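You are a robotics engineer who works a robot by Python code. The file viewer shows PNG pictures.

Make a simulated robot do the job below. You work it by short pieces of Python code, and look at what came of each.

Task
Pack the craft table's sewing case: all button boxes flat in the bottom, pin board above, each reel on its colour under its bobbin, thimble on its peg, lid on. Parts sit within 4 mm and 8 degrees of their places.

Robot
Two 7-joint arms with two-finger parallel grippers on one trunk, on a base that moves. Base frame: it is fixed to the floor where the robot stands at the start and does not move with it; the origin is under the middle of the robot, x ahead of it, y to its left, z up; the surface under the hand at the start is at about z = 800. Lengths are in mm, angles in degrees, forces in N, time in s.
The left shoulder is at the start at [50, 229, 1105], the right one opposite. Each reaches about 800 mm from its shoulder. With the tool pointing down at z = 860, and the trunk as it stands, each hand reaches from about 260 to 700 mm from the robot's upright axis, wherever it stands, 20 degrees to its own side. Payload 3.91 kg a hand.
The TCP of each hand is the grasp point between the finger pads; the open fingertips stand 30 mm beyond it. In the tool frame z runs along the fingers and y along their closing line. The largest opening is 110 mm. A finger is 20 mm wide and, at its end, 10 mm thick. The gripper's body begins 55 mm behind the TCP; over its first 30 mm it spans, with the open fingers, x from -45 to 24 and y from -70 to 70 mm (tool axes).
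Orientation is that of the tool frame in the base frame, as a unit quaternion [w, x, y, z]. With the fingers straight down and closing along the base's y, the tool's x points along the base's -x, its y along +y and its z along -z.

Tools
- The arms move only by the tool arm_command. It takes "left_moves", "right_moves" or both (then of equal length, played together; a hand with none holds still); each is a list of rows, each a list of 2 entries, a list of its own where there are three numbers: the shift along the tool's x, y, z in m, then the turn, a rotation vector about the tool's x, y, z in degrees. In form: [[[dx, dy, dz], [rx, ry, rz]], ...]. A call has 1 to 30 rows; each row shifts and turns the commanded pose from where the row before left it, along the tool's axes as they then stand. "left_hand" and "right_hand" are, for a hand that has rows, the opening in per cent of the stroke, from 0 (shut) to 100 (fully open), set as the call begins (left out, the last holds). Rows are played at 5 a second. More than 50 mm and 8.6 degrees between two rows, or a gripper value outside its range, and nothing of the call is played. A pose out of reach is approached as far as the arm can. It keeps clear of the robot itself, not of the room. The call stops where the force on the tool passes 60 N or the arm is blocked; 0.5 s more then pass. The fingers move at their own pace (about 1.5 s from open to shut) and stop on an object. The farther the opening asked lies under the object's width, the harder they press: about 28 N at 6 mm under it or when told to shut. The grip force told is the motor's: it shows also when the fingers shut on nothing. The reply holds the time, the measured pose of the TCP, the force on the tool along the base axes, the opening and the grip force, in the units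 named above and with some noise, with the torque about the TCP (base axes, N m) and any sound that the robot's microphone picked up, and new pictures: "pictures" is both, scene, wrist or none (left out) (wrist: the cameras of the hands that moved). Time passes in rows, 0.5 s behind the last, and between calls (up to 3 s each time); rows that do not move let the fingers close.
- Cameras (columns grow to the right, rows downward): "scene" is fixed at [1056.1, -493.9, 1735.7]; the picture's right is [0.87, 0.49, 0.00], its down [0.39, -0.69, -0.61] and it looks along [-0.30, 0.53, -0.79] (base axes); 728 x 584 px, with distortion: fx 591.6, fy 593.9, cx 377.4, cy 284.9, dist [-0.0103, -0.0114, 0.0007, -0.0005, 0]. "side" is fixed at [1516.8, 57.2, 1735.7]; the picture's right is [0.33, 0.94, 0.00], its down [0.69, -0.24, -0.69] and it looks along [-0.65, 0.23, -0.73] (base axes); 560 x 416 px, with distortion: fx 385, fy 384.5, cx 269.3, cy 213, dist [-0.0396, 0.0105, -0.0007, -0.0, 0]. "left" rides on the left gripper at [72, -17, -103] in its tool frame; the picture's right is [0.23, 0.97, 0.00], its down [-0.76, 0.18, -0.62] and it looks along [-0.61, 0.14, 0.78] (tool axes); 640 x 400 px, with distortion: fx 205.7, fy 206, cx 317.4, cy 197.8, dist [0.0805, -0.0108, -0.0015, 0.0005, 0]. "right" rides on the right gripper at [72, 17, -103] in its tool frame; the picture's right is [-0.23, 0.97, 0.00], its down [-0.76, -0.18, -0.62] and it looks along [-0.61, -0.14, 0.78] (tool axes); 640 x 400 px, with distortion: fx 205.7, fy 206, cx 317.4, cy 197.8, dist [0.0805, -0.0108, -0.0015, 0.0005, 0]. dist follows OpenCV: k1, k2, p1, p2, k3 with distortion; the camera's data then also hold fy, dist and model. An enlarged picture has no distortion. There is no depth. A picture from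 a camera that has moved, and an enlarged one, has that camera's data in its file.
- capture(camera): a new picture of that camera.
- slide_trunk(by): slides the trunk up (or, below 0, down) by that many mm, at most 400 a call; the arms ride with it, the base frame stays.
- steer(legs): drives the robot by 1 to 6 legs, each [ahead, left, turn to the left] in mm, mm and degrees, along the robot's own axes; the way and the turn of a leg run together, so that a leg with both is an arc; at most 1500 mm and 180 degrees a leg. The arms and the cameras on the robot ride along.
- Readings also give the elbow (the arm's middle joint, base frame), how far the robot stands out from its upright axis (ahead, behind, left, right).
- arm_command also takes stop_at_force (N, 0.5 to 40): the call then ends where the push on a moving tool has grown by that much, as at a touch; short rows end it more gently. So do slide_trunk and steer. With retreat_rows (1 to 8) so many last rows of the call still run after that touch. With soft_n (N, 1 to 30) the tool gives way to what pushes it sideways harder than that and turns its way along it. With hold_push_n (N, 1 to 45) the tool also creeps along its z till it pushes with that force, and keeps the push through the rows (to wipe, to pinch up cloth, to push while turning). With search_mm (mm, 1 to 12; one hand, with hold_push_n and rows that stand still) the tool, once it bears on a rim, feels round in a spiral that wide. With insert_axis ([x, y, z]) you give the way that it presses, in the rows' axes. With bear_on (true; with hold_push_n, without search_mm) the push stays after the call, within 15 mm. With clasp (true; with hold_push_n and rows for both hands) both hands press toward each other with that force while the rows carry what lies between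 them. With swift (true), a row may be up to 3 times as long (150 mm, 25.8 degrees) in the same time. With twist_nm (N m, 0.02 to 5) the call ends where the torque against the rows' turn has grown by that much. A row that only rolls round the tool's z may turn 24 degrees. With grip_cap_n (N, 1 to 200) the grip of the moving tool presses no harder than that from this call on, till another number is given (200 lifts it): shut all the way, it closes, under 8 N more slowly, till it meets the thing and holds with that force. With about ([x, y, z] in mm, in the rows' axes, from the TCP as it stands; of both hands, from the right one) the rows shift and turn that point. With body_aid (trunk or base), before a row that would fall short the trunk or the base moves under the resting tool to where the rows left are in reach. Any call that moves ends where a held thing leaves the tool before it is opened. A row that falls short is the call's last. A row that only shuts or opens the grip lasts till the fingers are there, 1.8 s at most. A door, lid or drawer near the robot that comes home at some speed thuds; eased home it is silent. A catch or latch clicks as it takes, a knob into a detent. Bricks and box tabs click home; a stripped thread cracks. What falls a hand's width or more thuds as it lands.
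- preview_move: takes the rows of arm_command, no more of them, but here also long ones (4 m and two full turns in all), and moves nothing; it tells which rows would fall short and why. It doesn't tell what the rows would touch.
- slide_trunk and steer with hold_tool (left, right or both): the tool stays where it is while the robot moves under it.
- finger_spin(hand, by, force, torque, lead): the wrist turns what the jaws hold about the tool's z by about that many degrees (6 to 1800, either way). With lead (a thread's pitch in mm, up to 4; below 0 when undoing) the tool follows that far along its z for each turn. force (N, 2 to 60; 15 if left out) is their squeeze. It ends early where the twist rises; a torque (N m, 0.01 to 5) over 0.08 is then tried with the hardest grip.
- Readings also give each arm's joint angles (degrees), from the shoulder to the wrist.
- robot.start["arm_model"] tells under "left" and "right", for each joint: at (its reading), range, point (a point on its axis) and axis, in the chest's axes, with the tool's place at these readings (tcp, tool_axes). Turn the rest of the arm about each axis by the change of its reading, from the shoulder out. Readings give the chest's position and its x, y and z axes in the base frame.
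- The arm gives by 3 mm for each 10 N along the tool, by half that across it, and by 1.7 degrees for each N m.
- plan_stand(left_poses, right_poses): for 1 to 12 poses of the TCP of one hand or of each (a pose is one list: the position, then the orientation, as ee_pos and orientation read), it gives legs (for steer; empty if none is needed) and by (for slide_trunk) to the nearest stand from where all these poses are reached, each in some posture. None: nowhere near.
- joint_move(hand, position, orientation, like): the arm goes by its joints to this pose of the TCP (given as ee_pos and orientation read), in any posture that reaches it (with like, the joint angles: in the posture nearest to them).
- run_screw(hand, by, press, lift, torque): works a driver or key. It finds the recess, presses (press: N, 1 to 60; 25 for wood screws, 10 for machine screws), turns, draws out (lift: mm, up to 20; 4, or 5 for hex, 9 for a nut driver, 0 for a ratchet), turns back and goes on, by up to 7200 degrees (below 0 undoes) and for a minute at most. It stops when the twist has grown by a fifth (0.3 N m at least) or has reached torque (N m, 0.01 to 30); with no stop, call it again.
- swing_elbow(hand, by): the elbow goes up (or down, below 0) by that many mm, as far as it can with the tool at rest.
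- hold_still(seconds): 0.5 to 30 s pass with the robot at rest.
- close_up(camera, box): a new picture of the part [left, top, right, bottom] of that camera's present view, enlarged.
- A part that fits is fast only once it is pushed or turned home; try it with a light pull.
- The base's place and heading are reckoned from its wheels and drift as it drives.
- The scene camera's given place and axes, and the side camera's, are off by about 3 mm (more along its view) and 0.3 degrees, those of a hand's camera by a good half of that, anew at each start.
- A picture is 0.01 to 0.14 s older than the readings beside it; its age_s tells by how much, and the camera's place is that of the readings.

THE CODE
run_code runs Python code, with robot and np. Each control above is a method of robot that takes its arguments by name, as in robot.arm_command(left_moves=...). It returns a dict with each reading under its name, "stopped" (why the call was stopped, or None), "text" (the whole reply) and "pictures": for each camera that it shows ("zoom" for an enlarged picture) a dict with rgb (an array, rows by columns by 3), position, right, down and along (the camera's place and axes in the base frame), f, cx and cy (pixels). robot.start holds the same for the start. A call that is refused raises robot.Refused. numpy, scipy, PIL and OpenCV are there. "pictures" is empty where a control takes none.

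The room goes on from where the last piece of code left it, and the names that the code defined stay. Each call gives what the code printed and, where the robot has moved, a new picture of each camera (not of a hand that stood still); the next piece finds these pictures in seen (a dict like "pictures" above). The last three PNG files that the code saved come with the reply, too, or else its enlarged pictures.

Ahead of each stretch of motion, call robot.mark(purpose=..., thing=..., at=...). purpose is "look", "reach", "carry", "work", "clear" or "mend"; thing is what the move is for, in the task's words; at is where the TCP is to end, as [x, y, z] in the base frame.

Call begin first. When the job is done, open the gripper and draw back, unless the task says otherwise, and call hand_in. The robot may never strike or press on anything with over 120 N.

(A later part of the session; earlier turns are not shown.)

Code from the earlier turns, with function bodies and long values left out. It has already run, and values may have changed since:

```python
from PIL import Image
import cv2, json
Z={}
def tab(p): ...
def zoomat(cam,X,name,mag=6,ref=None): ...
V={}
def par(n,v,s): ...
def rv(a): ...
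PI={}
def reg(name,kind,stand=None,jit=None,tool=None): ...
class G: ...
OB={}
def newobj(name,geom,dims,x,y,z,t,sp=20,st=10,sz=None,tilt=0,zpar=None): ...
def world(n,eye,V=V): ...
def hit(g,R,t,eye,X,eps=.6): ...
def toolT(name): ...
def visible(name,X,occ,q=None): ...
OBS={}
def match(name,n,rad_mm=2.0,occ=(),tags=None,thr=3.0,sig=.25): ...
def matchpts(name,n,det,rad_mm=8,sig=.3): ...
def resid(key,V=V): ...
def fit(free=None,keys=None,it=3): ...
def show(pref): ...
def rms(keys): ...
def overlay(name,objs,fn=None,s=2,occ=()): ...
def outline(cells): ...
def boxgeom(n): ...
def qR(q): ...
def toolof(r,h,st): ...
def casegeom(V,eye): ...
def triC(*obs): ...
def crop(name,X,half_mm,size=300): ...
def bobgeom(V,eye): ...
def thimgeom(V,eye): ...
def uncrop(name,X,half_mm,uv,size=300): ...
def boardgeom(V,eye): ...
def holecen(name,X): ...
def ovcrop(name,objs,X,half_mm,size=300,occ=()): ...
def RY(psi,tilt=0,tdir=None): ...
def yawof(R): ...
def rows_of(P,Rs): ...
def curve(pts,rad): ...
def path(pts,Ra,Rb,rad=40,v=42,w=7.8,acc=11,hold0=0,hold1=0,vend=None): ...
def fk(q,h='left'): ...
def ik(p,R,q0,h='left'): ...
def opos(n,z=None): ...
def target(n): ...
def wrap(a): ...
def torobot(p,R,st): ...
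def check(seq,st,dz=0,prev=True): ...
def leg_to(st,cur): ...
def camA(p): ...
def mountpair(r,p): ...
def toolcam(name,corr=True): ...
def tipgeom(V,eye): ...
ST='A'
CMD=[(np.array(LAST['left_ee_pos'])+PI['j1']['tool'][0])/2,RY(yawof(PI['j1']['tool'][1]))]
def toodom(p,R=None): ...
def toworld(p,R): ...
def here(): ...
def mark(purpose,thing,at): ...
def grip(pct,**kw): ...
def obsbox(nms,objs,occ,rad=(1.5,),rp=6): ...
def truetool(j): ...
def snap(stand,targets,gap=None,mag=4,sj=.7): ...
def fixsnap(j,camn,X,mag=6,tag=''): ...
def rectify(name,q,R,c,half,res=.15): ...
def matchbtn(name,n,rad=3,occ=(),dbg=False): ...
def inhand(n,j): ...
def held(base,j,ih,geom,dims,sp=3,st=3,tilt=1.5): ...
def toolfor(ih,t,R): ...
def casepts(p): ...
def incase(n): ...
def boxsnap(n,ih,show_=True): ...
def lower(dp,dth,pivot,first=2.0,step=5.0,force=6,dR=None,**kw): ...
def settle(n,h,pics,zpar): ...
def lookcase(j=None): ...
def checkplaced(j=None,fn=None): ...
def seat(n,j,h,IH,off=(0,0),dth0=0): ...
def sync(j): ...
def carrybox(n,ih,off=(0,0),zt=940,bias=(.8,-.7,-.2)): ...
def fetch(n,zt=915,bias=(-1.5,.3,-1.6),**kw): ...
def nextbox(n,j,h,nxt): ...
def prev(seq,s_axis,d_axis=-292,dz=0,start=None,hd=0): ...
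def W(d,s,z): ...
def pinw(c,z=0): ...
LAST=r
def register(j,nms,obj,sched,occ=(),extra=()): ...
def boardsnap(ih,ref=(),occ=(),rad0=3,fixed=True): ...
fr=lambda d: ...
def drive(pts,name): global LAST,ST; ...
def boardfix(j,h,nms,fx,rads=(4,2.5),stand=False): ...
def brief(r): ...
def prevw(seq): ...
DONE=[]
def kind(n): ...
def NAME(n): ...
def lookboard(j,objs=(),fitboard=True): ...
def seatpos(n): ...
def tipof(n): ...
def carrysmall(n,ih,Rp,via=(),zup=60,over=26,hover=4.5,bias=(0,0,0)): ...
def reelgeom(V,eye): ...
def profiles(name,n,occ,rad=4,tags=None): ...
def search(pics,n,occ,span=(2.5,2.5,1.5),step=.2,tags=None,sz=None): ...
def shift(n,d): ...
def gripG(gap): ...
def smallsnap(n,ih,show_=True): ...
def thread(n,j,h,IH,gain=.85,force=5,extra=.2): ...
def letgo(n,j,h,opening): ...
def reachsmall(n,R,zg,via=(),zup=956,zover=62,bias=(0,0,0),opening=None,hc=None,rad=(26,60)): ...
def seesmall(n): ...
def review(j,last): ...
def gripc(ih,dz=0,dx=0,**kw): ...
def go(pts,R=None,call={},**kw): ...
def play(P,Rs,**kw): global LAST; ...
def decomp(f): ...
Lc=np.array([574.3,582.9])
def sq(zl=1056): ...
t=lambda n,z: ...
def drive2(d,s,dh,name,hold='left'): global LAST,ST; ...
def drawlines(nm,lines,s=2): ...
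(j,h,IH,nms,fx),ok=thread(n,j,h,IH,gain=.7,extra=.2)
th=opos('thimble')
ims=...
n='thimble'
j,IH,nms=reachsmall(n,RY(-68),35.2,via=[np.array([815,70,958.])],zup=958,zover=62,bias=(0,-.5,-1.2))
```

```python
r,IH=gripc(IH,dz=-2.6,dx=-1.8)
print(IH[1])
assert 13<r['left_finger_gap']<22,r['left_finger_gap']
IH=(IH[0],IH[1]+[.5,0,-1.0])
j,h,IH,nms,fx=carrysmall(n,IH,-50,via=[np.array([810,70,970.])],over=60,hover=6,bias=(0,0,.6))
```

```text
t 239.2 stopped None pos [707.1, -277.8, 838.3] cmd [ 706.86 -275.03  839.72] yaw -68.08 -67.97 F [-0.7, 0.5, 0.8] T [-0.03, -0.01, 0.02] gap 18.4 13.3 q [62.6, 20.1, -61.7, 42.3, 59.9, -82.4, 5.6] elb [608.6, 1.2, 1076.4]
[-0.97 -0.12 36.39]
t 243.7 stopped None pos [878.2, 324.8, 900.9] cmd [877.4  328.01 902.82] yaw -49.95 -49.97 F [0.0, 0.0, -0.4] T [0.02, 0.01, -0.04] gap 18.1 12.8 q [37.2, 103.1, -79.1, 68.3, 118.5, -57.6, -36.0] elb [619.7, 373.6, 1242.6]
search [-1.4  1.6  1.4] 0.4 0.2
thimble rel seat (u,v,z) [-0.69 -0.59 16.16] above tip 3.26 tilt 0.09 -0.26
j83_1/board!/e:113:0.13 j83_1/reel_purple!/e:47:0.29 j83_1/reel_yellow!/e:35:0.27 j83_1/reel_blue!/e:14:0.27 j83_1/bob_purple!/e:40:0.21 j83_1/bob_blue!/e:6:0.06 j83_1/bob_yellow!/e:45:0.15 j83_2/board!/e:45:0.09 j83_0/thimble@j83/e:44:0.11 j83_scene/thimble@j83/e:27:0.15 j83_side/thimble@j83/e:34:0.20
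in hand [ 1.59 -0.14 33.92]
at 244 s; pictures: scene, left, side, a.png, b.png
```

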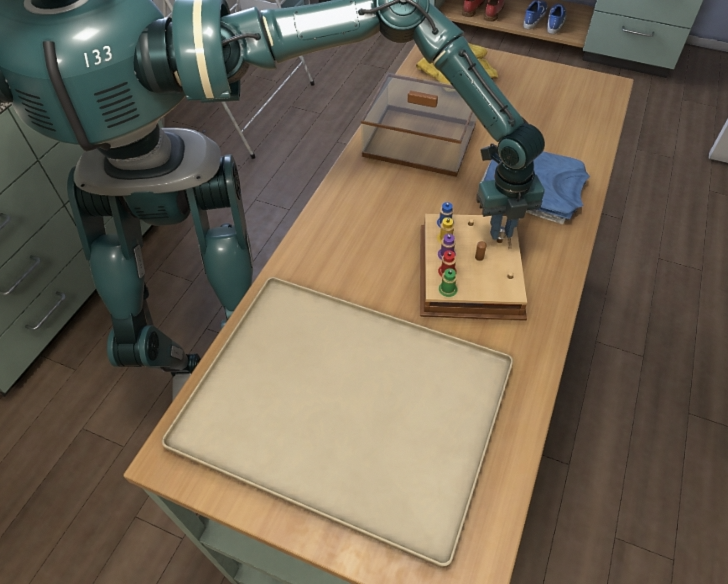

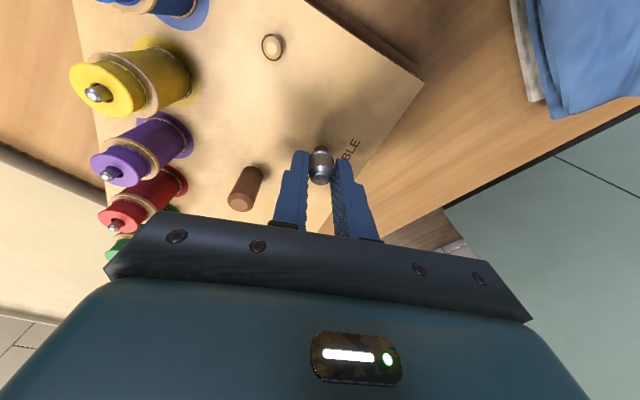

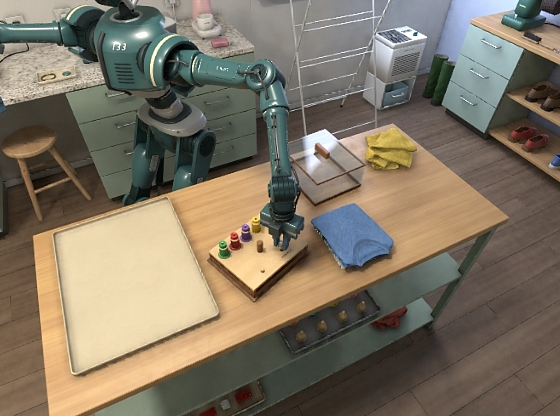

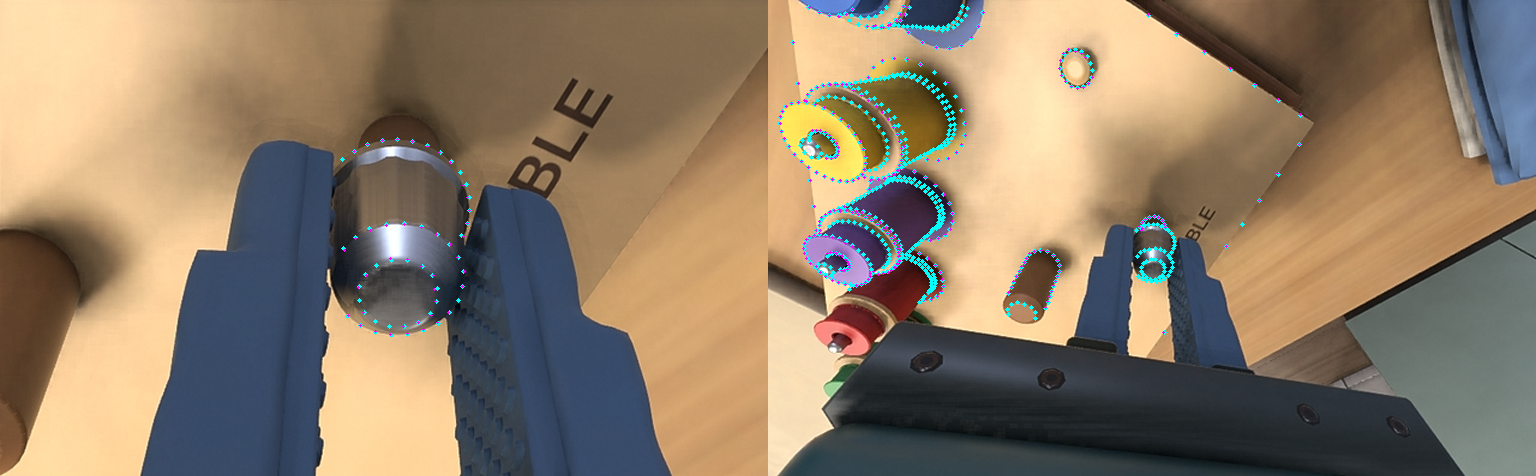

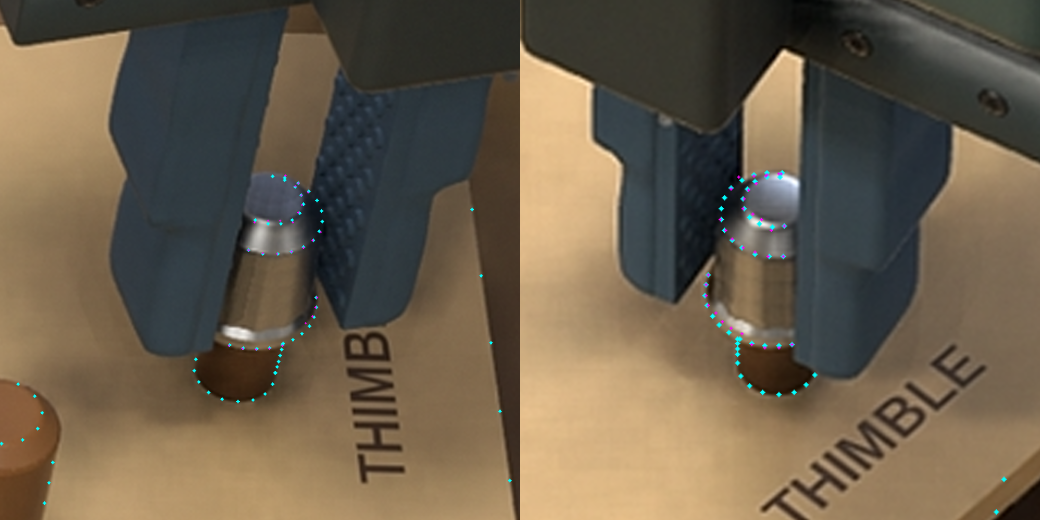

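```python
(j,h,IH,nms,fx),ok=thread(n,j,h,IH,gain=.8,extra=.4)
print(ok)
```

```text
sync [ 0.83 -2.56 -3.61] [ 0.18 -0.15 -0.02]
t 245.4 stopped None pos [879.2, 325.7, 884.2] cmd [878.52 326.12 882.66] yaw -49.95 -49.97 F [0.1, 0.4, 0.5] T [-0.04, -0.03, 0.01] gap 18.1 12.7 q [36.8, 101.0, -80.7, 66.4, 119.6, -55.9, -37.0] elb [629.3, 365.2, 1236.4]
search [-0. -0. -0.] 0.39 0.26
thimble rel seat (u,v,z) [ 0.99 -0.46 -0.06] above tip -12.96 tilt -0.17 -0.31
j84_1/board!/e:88:0.13 j84_1/reel_purple!/e:51:0.25 j84_1/reel_yellow!/e:30:0.20 j84_1/reel_blue!/e:13:0.28 j84_1/bob_purple!/e:13:0.14 j84_1/bob_yellow!/e:21:0.35 j84_2/board!/e:27:0.05 j84_0/thimble@j84/e:42:0.12 j84_scene/thimble@j84/e:31:0.11 j84_side/thimble@j84/e:30:0.34
in hand [ 1.6  -0.21 33.85]
True
at 245 s; pictures: scene, left, side, a.png, b.png
```

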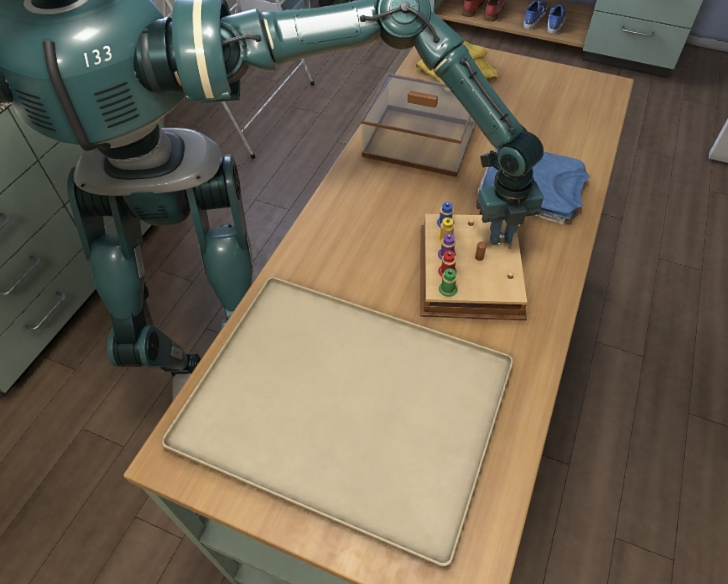

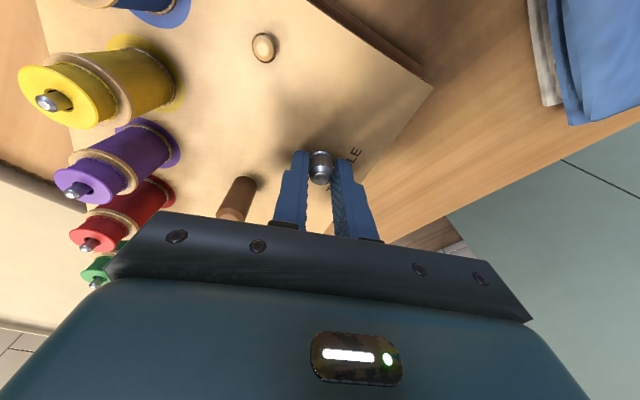

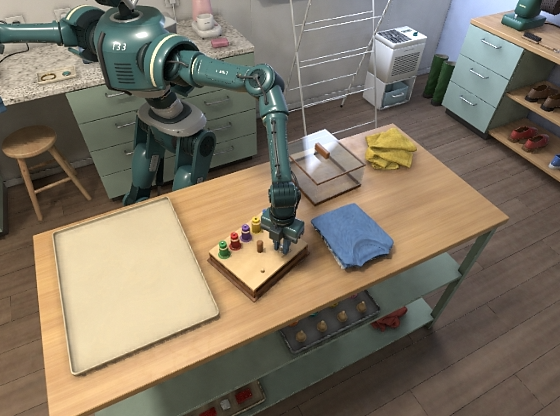

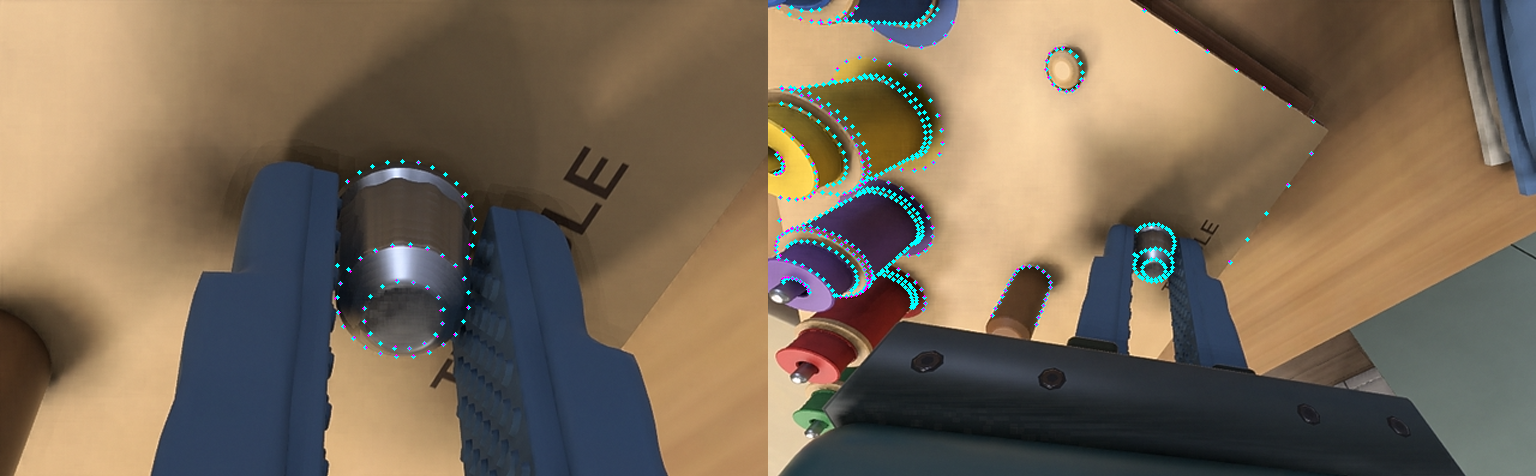

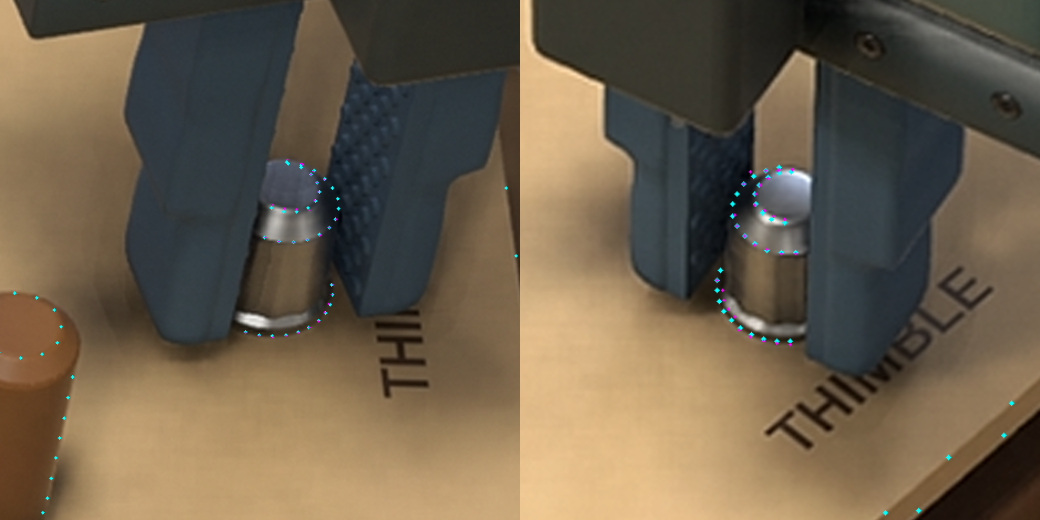

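```python
letgo(n,j,h,34)
Lc3=np.r_[Lc,865]
for c,m in(('scene',4.2),('side',4.2)):
    zoomat(c,Lc3,'lidA_'+c,m);reg('lidA_'+c,c)
Image.fromarray(cv2.resize(Z['lidA_scene']['rgb'],None,fx=1.7,fy=1.7,interpolation=cv2.INTER_CUBIC)).save('a.png')
Image.fromarray(cv2.resize(Z['lidA_side']['rgb'],None,fx=2.2,fy=2.2,interpolation=cv2.INTER_CUBIC)).save('b.png')
print({k:round(V[k],2) for k in('ca','cb','cw','czf','czw','czpl','cpa','cpb','czp')},OB['board!']['dims'],[round(V[k],2) for k in OB['board!']['dims']])
```

```text
sync [1.19 0.3  0.27] [ 0.08 -0.22 -0.01]
t 246.1 stopped None pos [879.1, 325.7, 884.2] cmd [879.71 326.42 882.93] yaw -49.95 -49.97 F [0.0, 0.4, -0.5] T [0.02, -0.02, 0.01] gap 37.2 0.0 q [36.8, 101.0, -80.7, 66.4, 119.6, -55.8, -37.0] elb [629.3, 365.2, 1236.4]
{'ca': np.float64(85.8), 'cb': np.float64(102.85), 'cw': np.float64(8.43), 'czf': np.float64(7.57), 'czw': np.float64(27.15), 'czpl': np.float64(7.31), 'cpa': np.float64(101.65), 'cpb': np.float64(118.5), 'czp': np.float64(42.22)} ['pitch', 'pa', 'pb', 'pth', 'pu', 'pv', 'pp', 'pdr', 'ppr', 'pph', 'phr', 'pku', 'pkv', 'pkr', 'pkh', 'ptu', 'ptv', 'ptr', 'pthh', 'pdz'] [np.float64(34.04), np.float64(93.64), np.float64(110.7), np.float64(6.76), np.float64(-52.03), np.float64(0.27), np.float64(42.99), np.float64(17.91), np.float64(2.68), np.float64(56.09), np.float64(5.85), np.float64(11.96), np.float64(-4.7), np.float64(8.85), np.float64(40.05), np.float64(55.06), np.float64(40.33), np.float64(5.92), np.float64(12.89), np.float64(0.24)]
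at 246 s; pictures: scene, left, side, a.png, b.png
```

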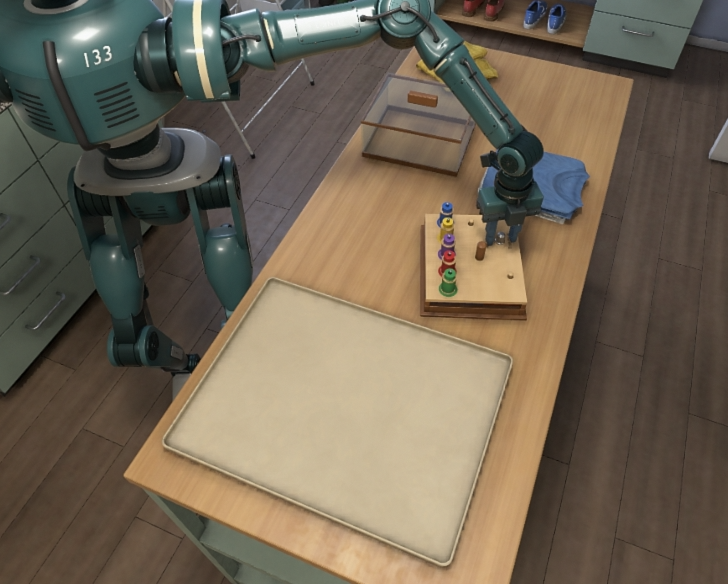

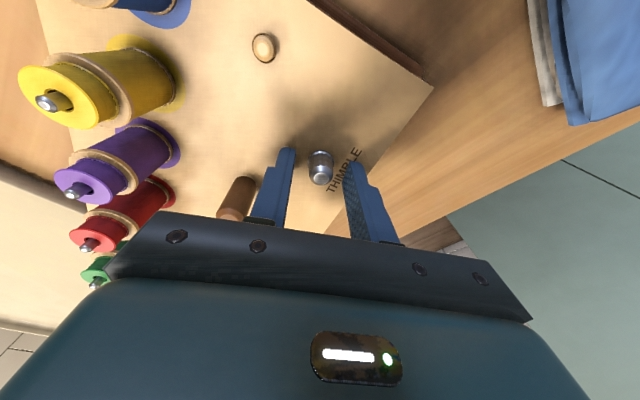

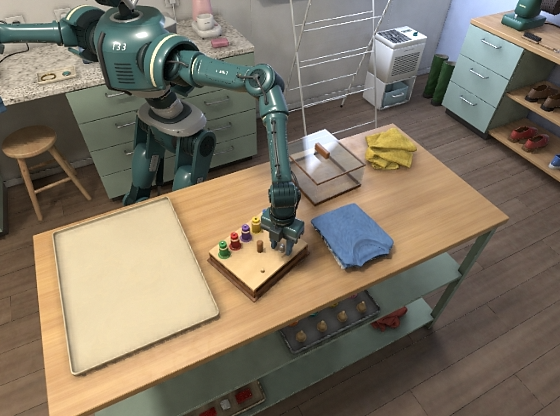

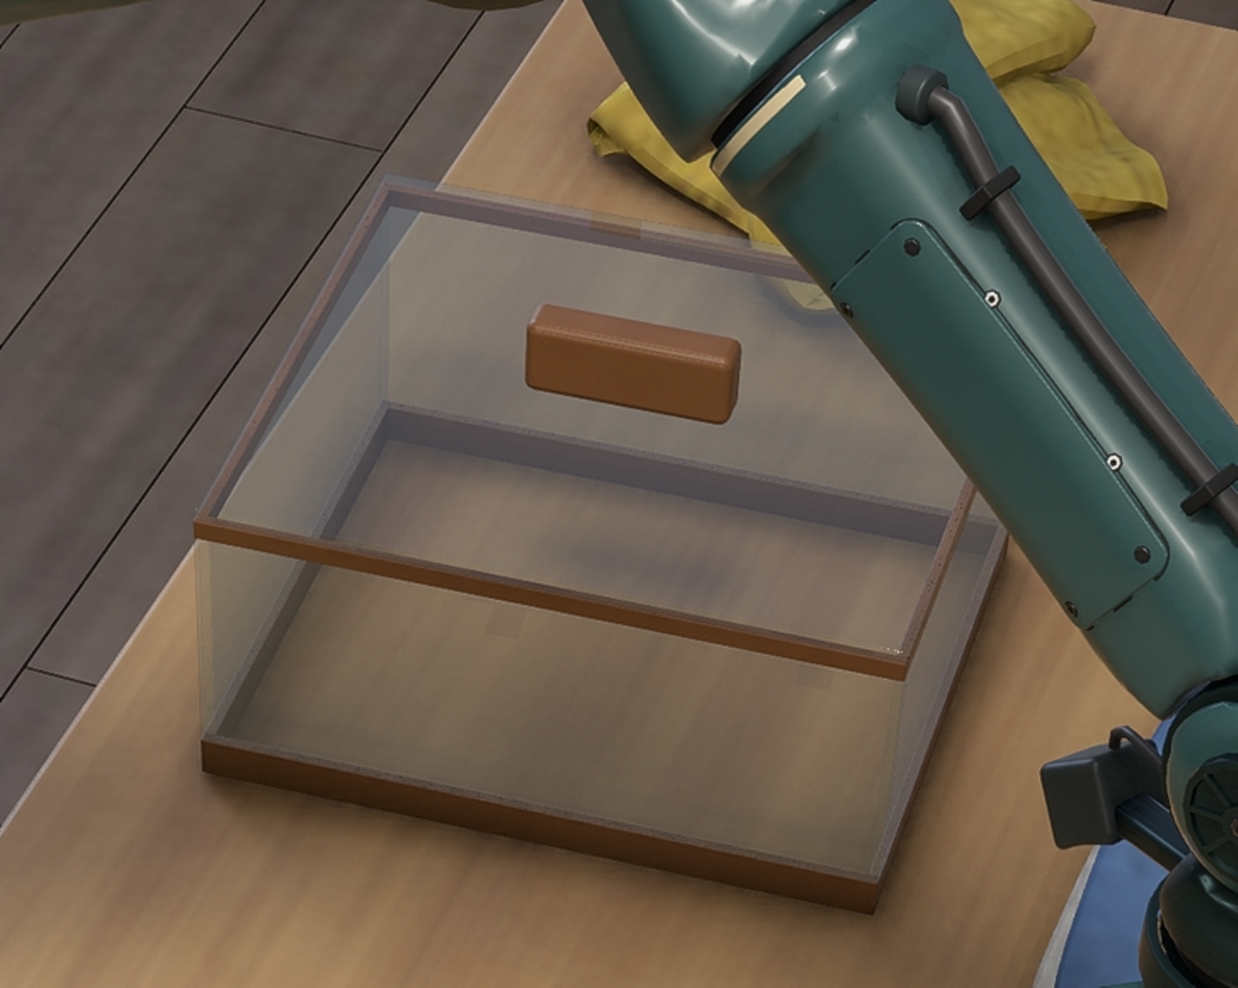

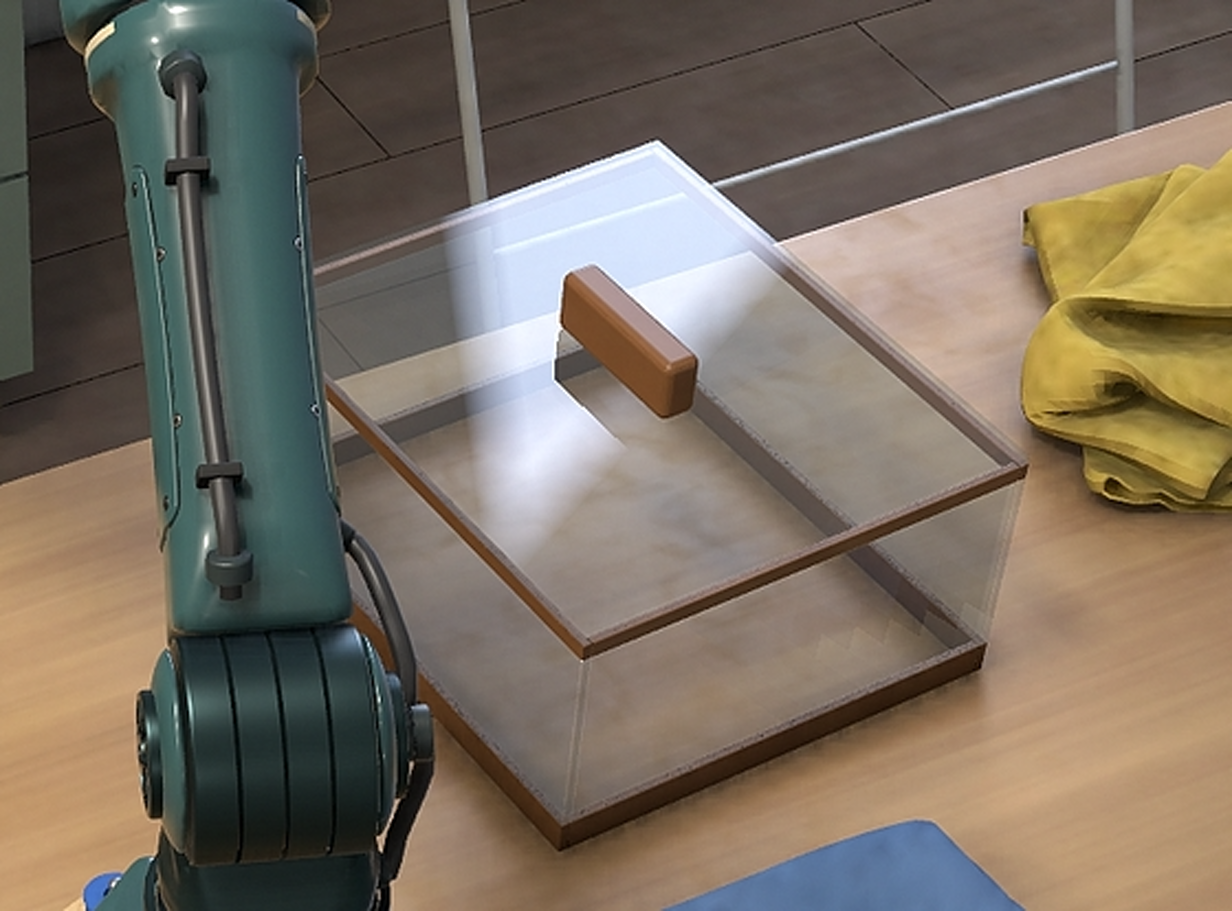

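```python
print([ (k,k in PI) for k in Z if 'lid' in k])
for k,v,s in(('la',117,2),('lb',100.2,2),('lw',4,1),('lh0',14,2),('lh1',96,3),('lh2',104,3),('lha',35,3),('lhb',8,2),('lhz0',107,3),('lhz1',133,3),('lhr',3.5,1)): par(k,v,s)
LD=['la','lb','lw','lh0','lh1','lh2','lha','lhb','lhz0','lhz1','lhr']
def lidgeom(V,eye):
    g=G();a,b,w=V['la'],V['lb'],V['lw'];eye=np.array(eye,float)
    for z0,z1,tg in((0,V['lh0'],'b'),(V['lh1'],V['lh2'],'t')):
        for ax in(0,1):
            for s in(1,-1):
                o,l=((a,b),(b,a))[ax];near=s*eye[ax]>o;inside=s*eye[ax]<o-w
                P=lambda off,t,z:((s*off,t,z) if ax==0 else (t,s*off,z))
                for off,z,vis,nm in((o,z0,near,'ob'),(o,z1,True,'ot'),(o-w,z1,True,'it'),(o-w,z0,inside,'ib')):
                    crease=(nm=='ot' and near) or (nm=='it' and inside)
                    g.seg(P(off,-l,z),P(off,l,z),18,'hid' if not vis else tg+('c' if crease else 's'),.05)
                lo,hi=np.array(P(o-w,-l,z0)),np.array(P(o,l,z1));g.box.append((tuple(np.minimum(lo,hi)),tuple(np.maximum(lo,hi))))
    ha,hb,z0,z1,r=V['lha'],V['lhb'],V['lhz0'],V['lhz1'],V['lhr'];c0=np.array([0,0,(z0+z1)/2]);H=np.array([ha,hb,(z1-z0)/2])-r
    for ax in range(3):
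        o=[k for k in range(3) if k!=ax];e=np.eye(3)[ax]
        for s in(1,-1):
            for t in(1,-1):
                sg=np.zeros(3);sg[o]=s,t;c=c0+sg*H;nn=np.cross(e,eye-c);nn/=np.linalg.norm(nn)
                if nn@sg<0: nn=-nn
                ok=np.all(nn*sg>=0);g.seg(c+nn*r-e*H[ax],c+nn*r+e*H[ax],(12,3,5)[ax],'h' if ok else 'hid',.08)
    g.box.append((tuple(c0-H-r*.6),tuple(c0+H+r*.6)))
    return g.done()
newobj('lid',lidgeom,LD,574.3,582.9,798.9,10.6,sp=4,st=2,sz=.15)
for nm,c in(('lid_sc','scene'),('lid_sd','side'),('lid6_sc','scene')):
    if nm not in PI: reg(nm,c)
LP=['lidA_scene','lidA_side','lid_sc','lid_sd','lid6_sc']
Image.fromarray(np.hstack([cv2.resize(overlay(nm,['lid'],s=2),None,fx=f,fy=f,interpolation=cv2.INTER_AREA)[:700] for nm,f in(('lid_sc',.65),('lid_sd',.86))])).save('a.png')
```

```text
[('lid_sc', True), ('lid_sd', True), ('lid_l0', True), ('lid6_sc', True), ('lidA_scene', True), ('lidA_side', True)]
at 246 s; pictures: a.png
```

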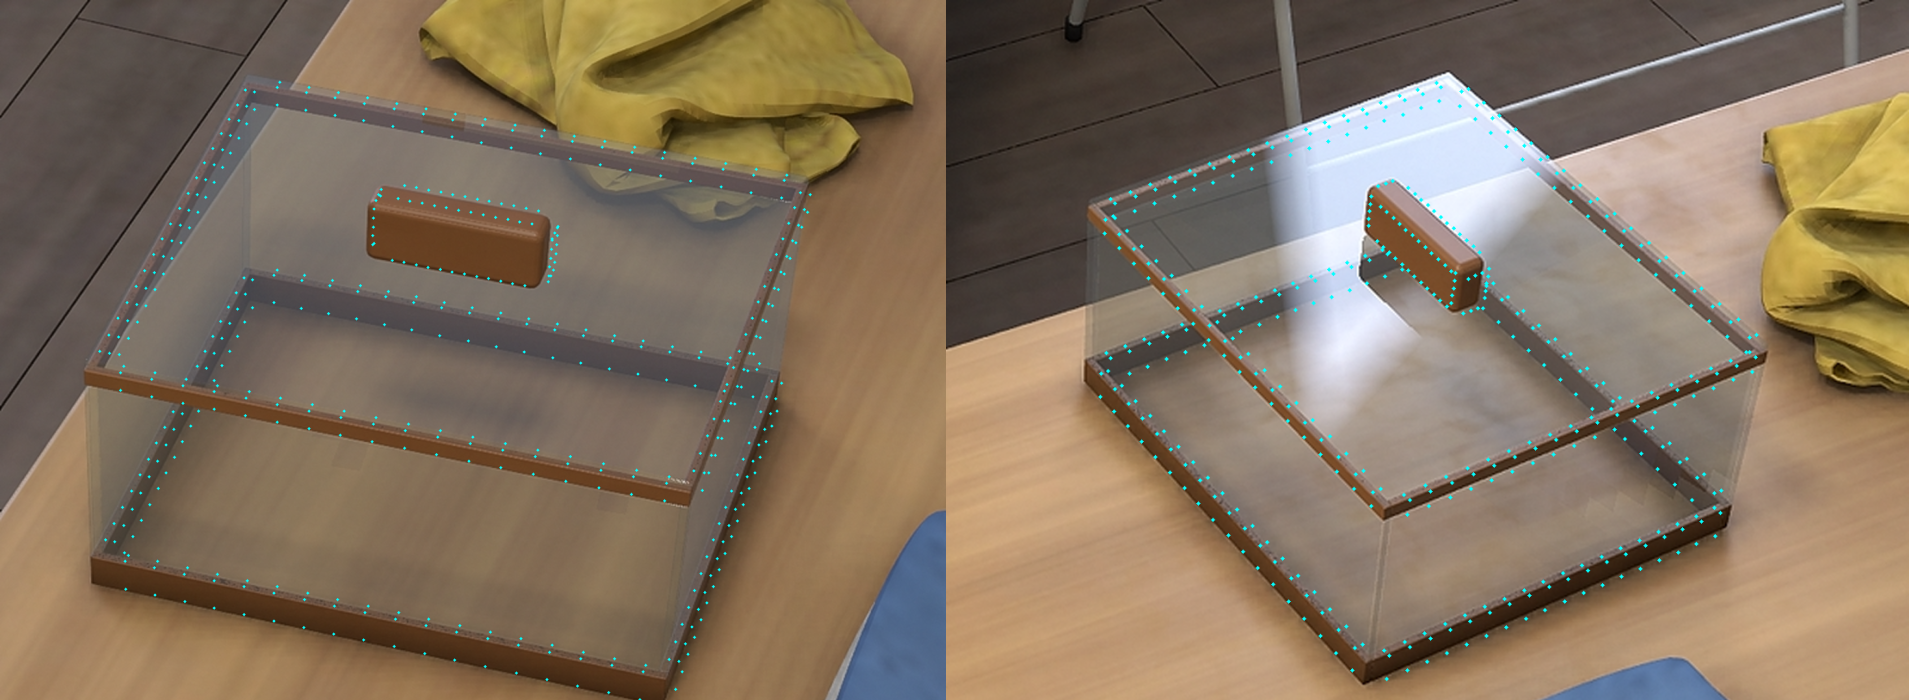

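```python
V['lid.x']-=3.2;V['lid.y']-=1
LP=['lid_sc','lid_sd','lid6_sc']
LT=['bs','ts','h']
def ksof(pics,n=None): return [k for k in OBS if k[0] in pics and (n is None or k[1]==n)]
for rad,fd in((2.5,False),(1.8,True),(1.2,True),(.8,True)):
    for nm in LP: match(nm,'lid',rad,tags=LT,thr=3,sig=max(.25,rad/4))
    fit(lambda d:d.startswith('lid.') or (fd and d in LD),ksof(LP,'lid'),it=2)
rms(ksof(LP,'lid'));show(['lid.']+LD)
Image.fromarray(overlay('lid6_sc',['lid'],s=2)).save('a.png');Image.fromarray(overlay('lid_sd',['lid'],s=2.6)).save('b.png');Image.fromarray(overlay('lid_l0',['lid'],s=2)).save('c.png')
```

```text
lid_sc/lid/e:322:0.09 lid_sd/lid/e:268:0.12 lid6_sc/lid/e:273:0.11
la=117.16(0.04) lb=99.87(0.04) lw=3.79(0.06) lh0=13.39(0.09) lh1=96.25(0.06) lh2=102.73(0.09) lha=34.72(0.14) lhb=7.90(0.26) lhz0=107.34(0.26) lhz1=132.60(0.26) lhr=3.46(0.77) lid.x=572.12(0.05) lid.y=581.46(0.08) lid.t=10.63(0.02) lid.z=798.40(0.08)
at 246 s; pictures: a.png, b.png, c.png
```

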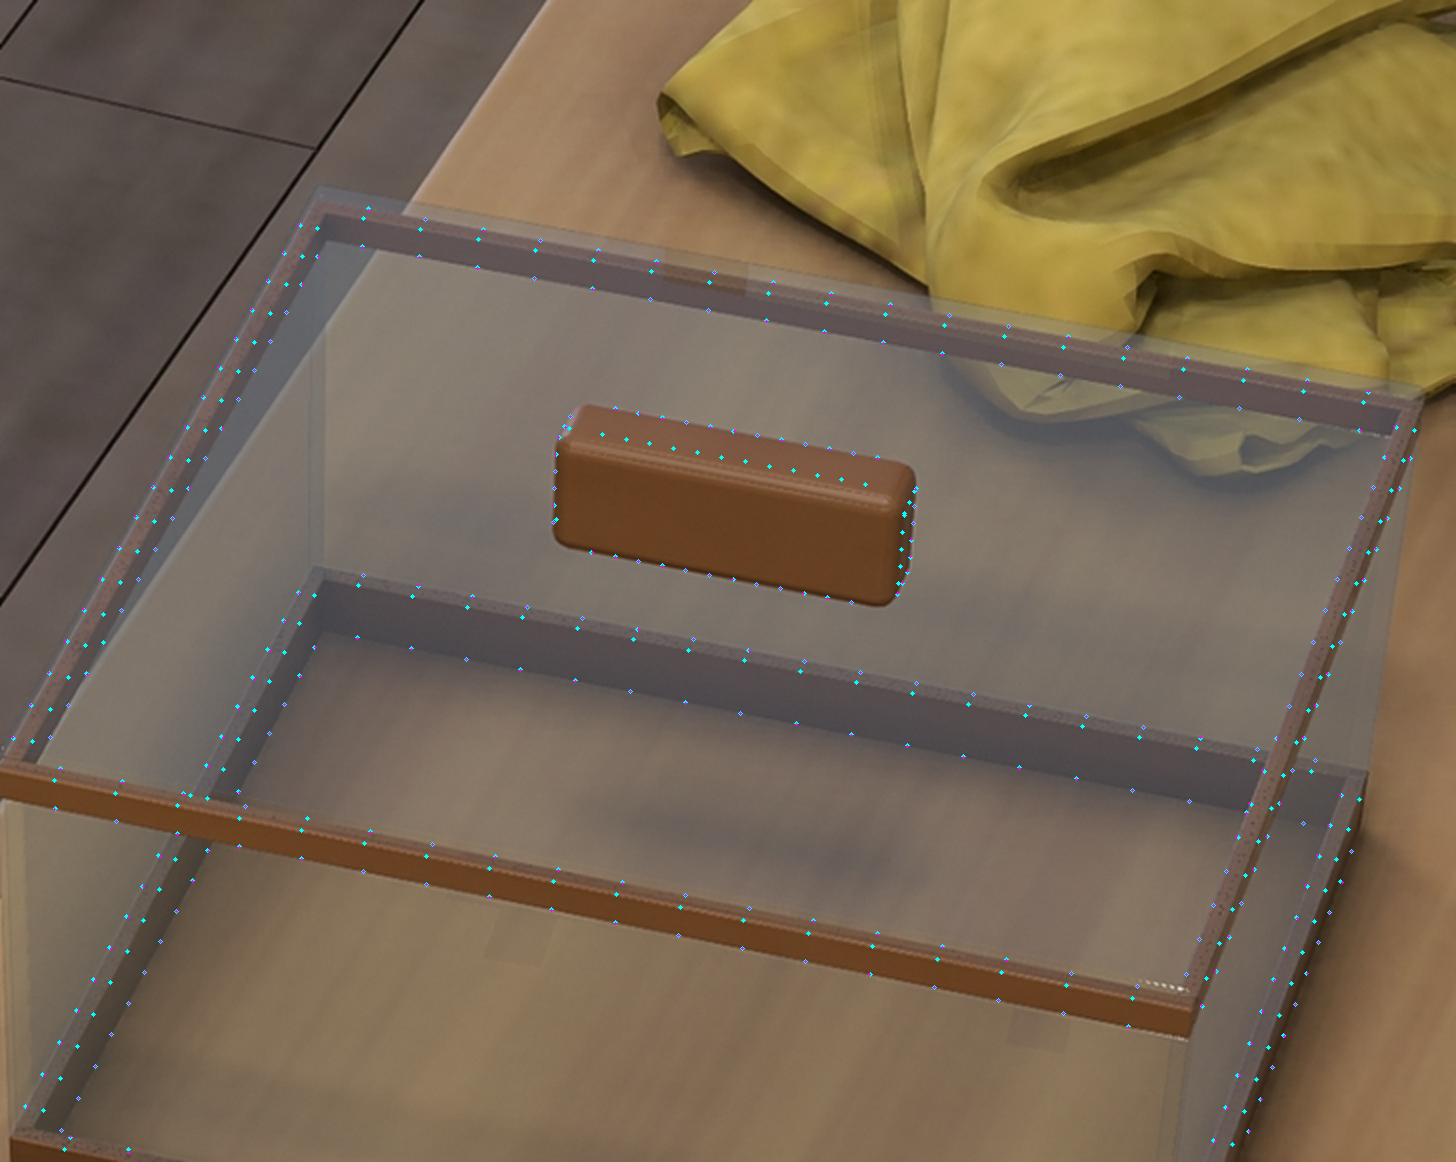

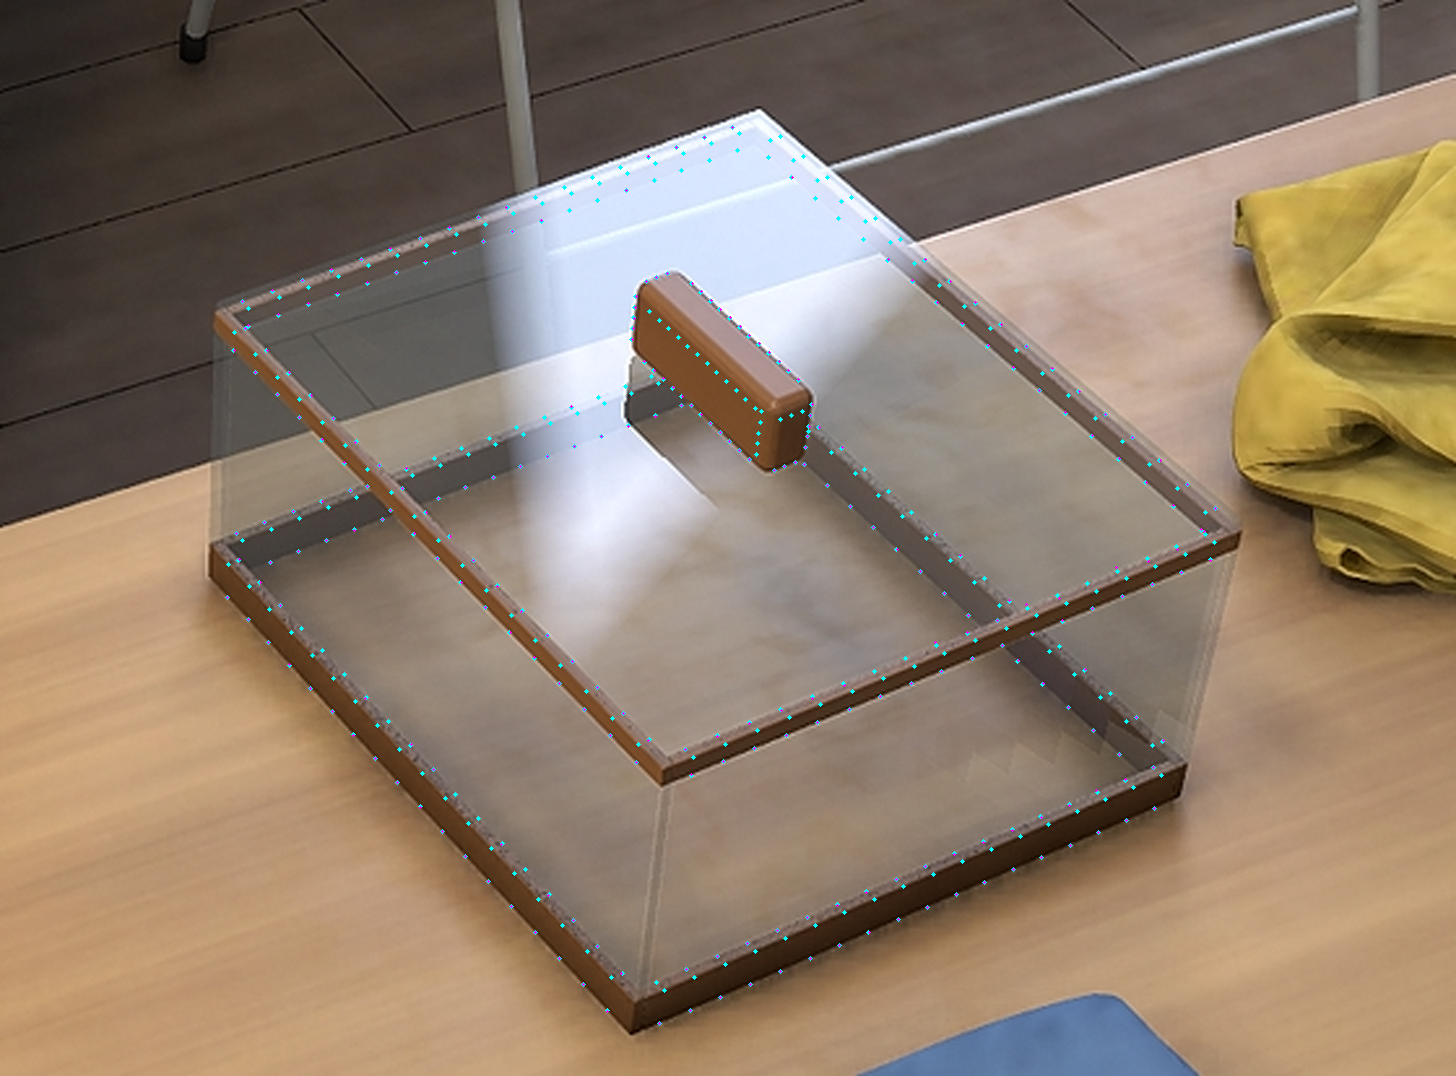

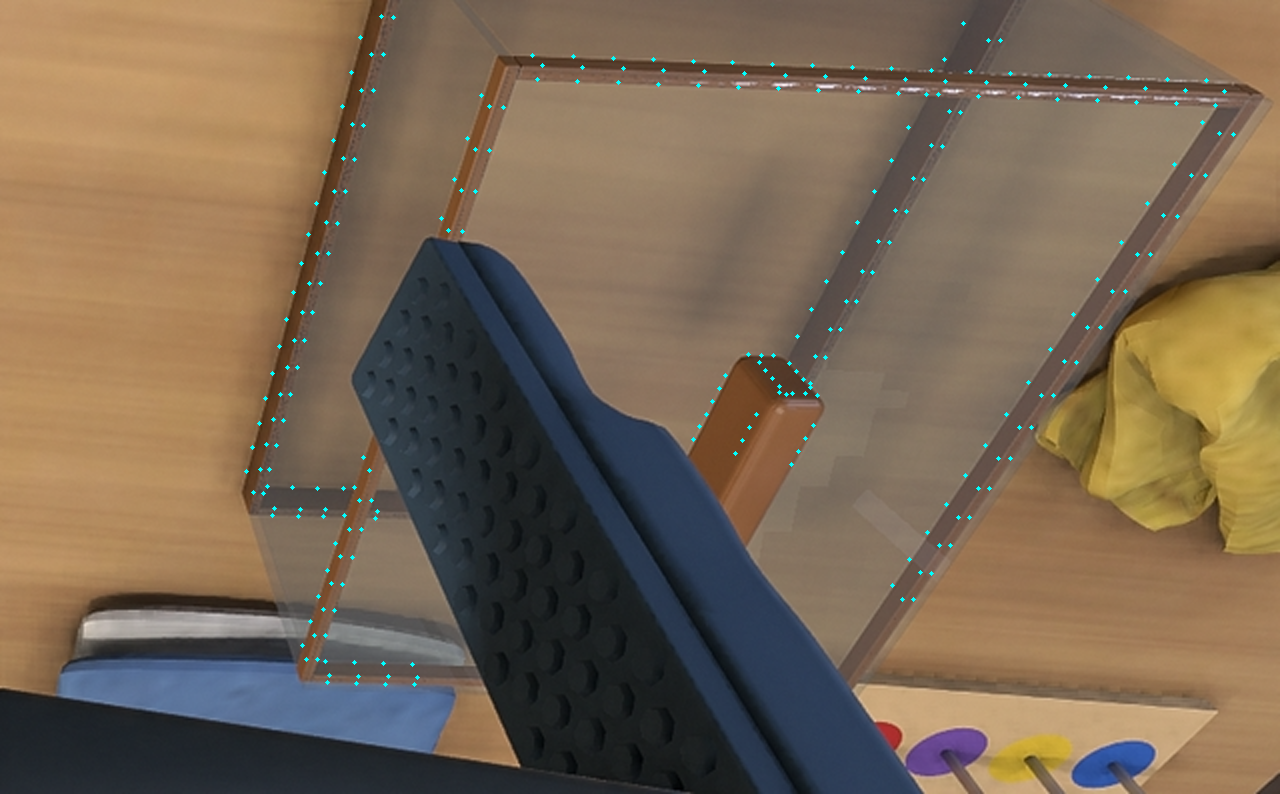

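```python
Lc=opos('lid')[:2];lt=V['lid.t'];CCx=casepts([0,0,0]);p,R=here()
prev([('up',p+[0,0,75],R),('lid',np.r_[Lc,1003],RY(lt)),('lid',np.r_[Lc,939.7],RY(lt)),('hi',np.r_[Lc,1064],RY(lt)),('mid',np.r_[(Lc+CCx[:2])/2,1064],RY(-26)),('hi',np.r_[CCx[:2],1064],RY(-63.8)),('on',np.r_[CCx[:2],947],RY(-63.8))],*tab(LAST['chest position'][:2])[::-1]+np.array([-7.4,-0.7]),75)
mark('clear','thimble',p+[0,0,75])
c0=np.array(LAST['chest position'])
r=robot.slide_trunk(by=75);LAST=r;print(np.array(r['chest position'])-c0,np.array(r['left_ee_pos'])-CMD[0],r['trunk travel left (down, up)'])
CMD[0]=np.array(r['left_ee_pos'],float);brief(r)
j,nms=snap(ST,[casepts([20,20,55])],mag=[1.6],sj=1.5)
pics=lookboard(j,['thimble!']+[m for m in DONE if m!='thimble!'])
Image.fromarray(np.hstack([cv2.resize(Z[pics[0]]['rgb'],(654,522)),cv2.resize(Z[pics[2]]['rgb'],(706,522))])).save('b.png')
```

```text
['up', 'lid', 'lid', 'hi', 'mid', 'hi', 'on'] -> every row is in reach
[-0.2  0.3 72.3] [ 1.39 -0.32 76.37] [-495.0, 8.0]
t 247.6 stopped None pos [881.1, 326.1, 959.3] cmd [881.1 326.1 959.3] yaw -49.95 -49.97 F [-0.2, 0.3, 0.7] T [-0.01, 0.0, -0.01] gap 37.2 0.0 q [37.2, 101.1, -80.8, 66.4, 119.4, -56.1, -37.0] elb [628.3, 364.6, 1305.4]
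k86sceneA/board!/e:126:0.06 k86sceneA/thimble!/e:57:0.13 k86sceneA/reel_green!/e:34:0.26 k86sceneA/reel_red!/e:85:0.14 k86sceneA/reel_purple!/e:82:0.18 k86sceneA/reel_yellow!/e:80:0.17 k86sceneA/reel_blue!/e:82:0.18 k86sceneA/bob_red!/e:67:0.06 k86sceneA/bob_purple!/e:66:0.08 k86sceneA/bob_blue!/e:66:0.06 k86sceneA/bob_yellow!/e:65:0.13 k86sceneA/bob_green!/e:61:0.09 k86sceneB/board!/e:129:0.07 k86sceneB/thimble!/e:58:0.17 k86sceneB/reel_green!/e:112:0.19 k86sceneB/reel_red!/e:86:0.16 k86sceneB/reel_purple!/e:84:0.17 k86sceneB/reel_yellow!/e:56:0.15 k86sceneB/bob_red!/e:67:0.09 k86sceneB/bob_purple!/e:66:0.10 k86sceneB/bob_yellow!/e:6:0.18 k86sceneB/bob_green!/e:67:0.09 k86side/board!/e:172:0.07 k86side/thimble!/e:58:0.24 k86side/reel_green!/e:113:0.25 k86side/reel_red!/e:109:0.29 k86side/reel_purple!/e:108:0.29 k86side/reel_yellow!/e:101:0.25 k86side/reel_blue!/e:68:0.27 k86side/bob_red!/e:65:0.10 k86side/bob_purple!/e:66:0.08 k86side/bob_blue!/e:22:0.09 k86side/bob_yellow!/e:65:0.10 k86side/bob_green!/e:66:0.08
board rel case [-0.12 -0.89 43.63] 0.4 -0.01 -0.02
thimble! [ 0.99 -0.52 -0.01]
reel_green! [-0.64  0.5   0.53]
reel_red! [ 0.24 -0.03  0.21]
reel_purple! [0.16 0.1  0.02]
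reel_yellow! [-0.03 -0.53 -0.05]
reel_blue! [-0.47  0.12  0.12]
bob_red! [-0.61 -0.3   0.19]
bob_purple! [ 0.32 -0.33  0.19]
bob_blue! [-0.28 -0.68  0.22]
bob_yellow! [-0.48 -0.46  0.31]
bob_green! [-0.53 -0.53  0.19]
at 248 s; pictures: scene, right, left, side, b.png
```

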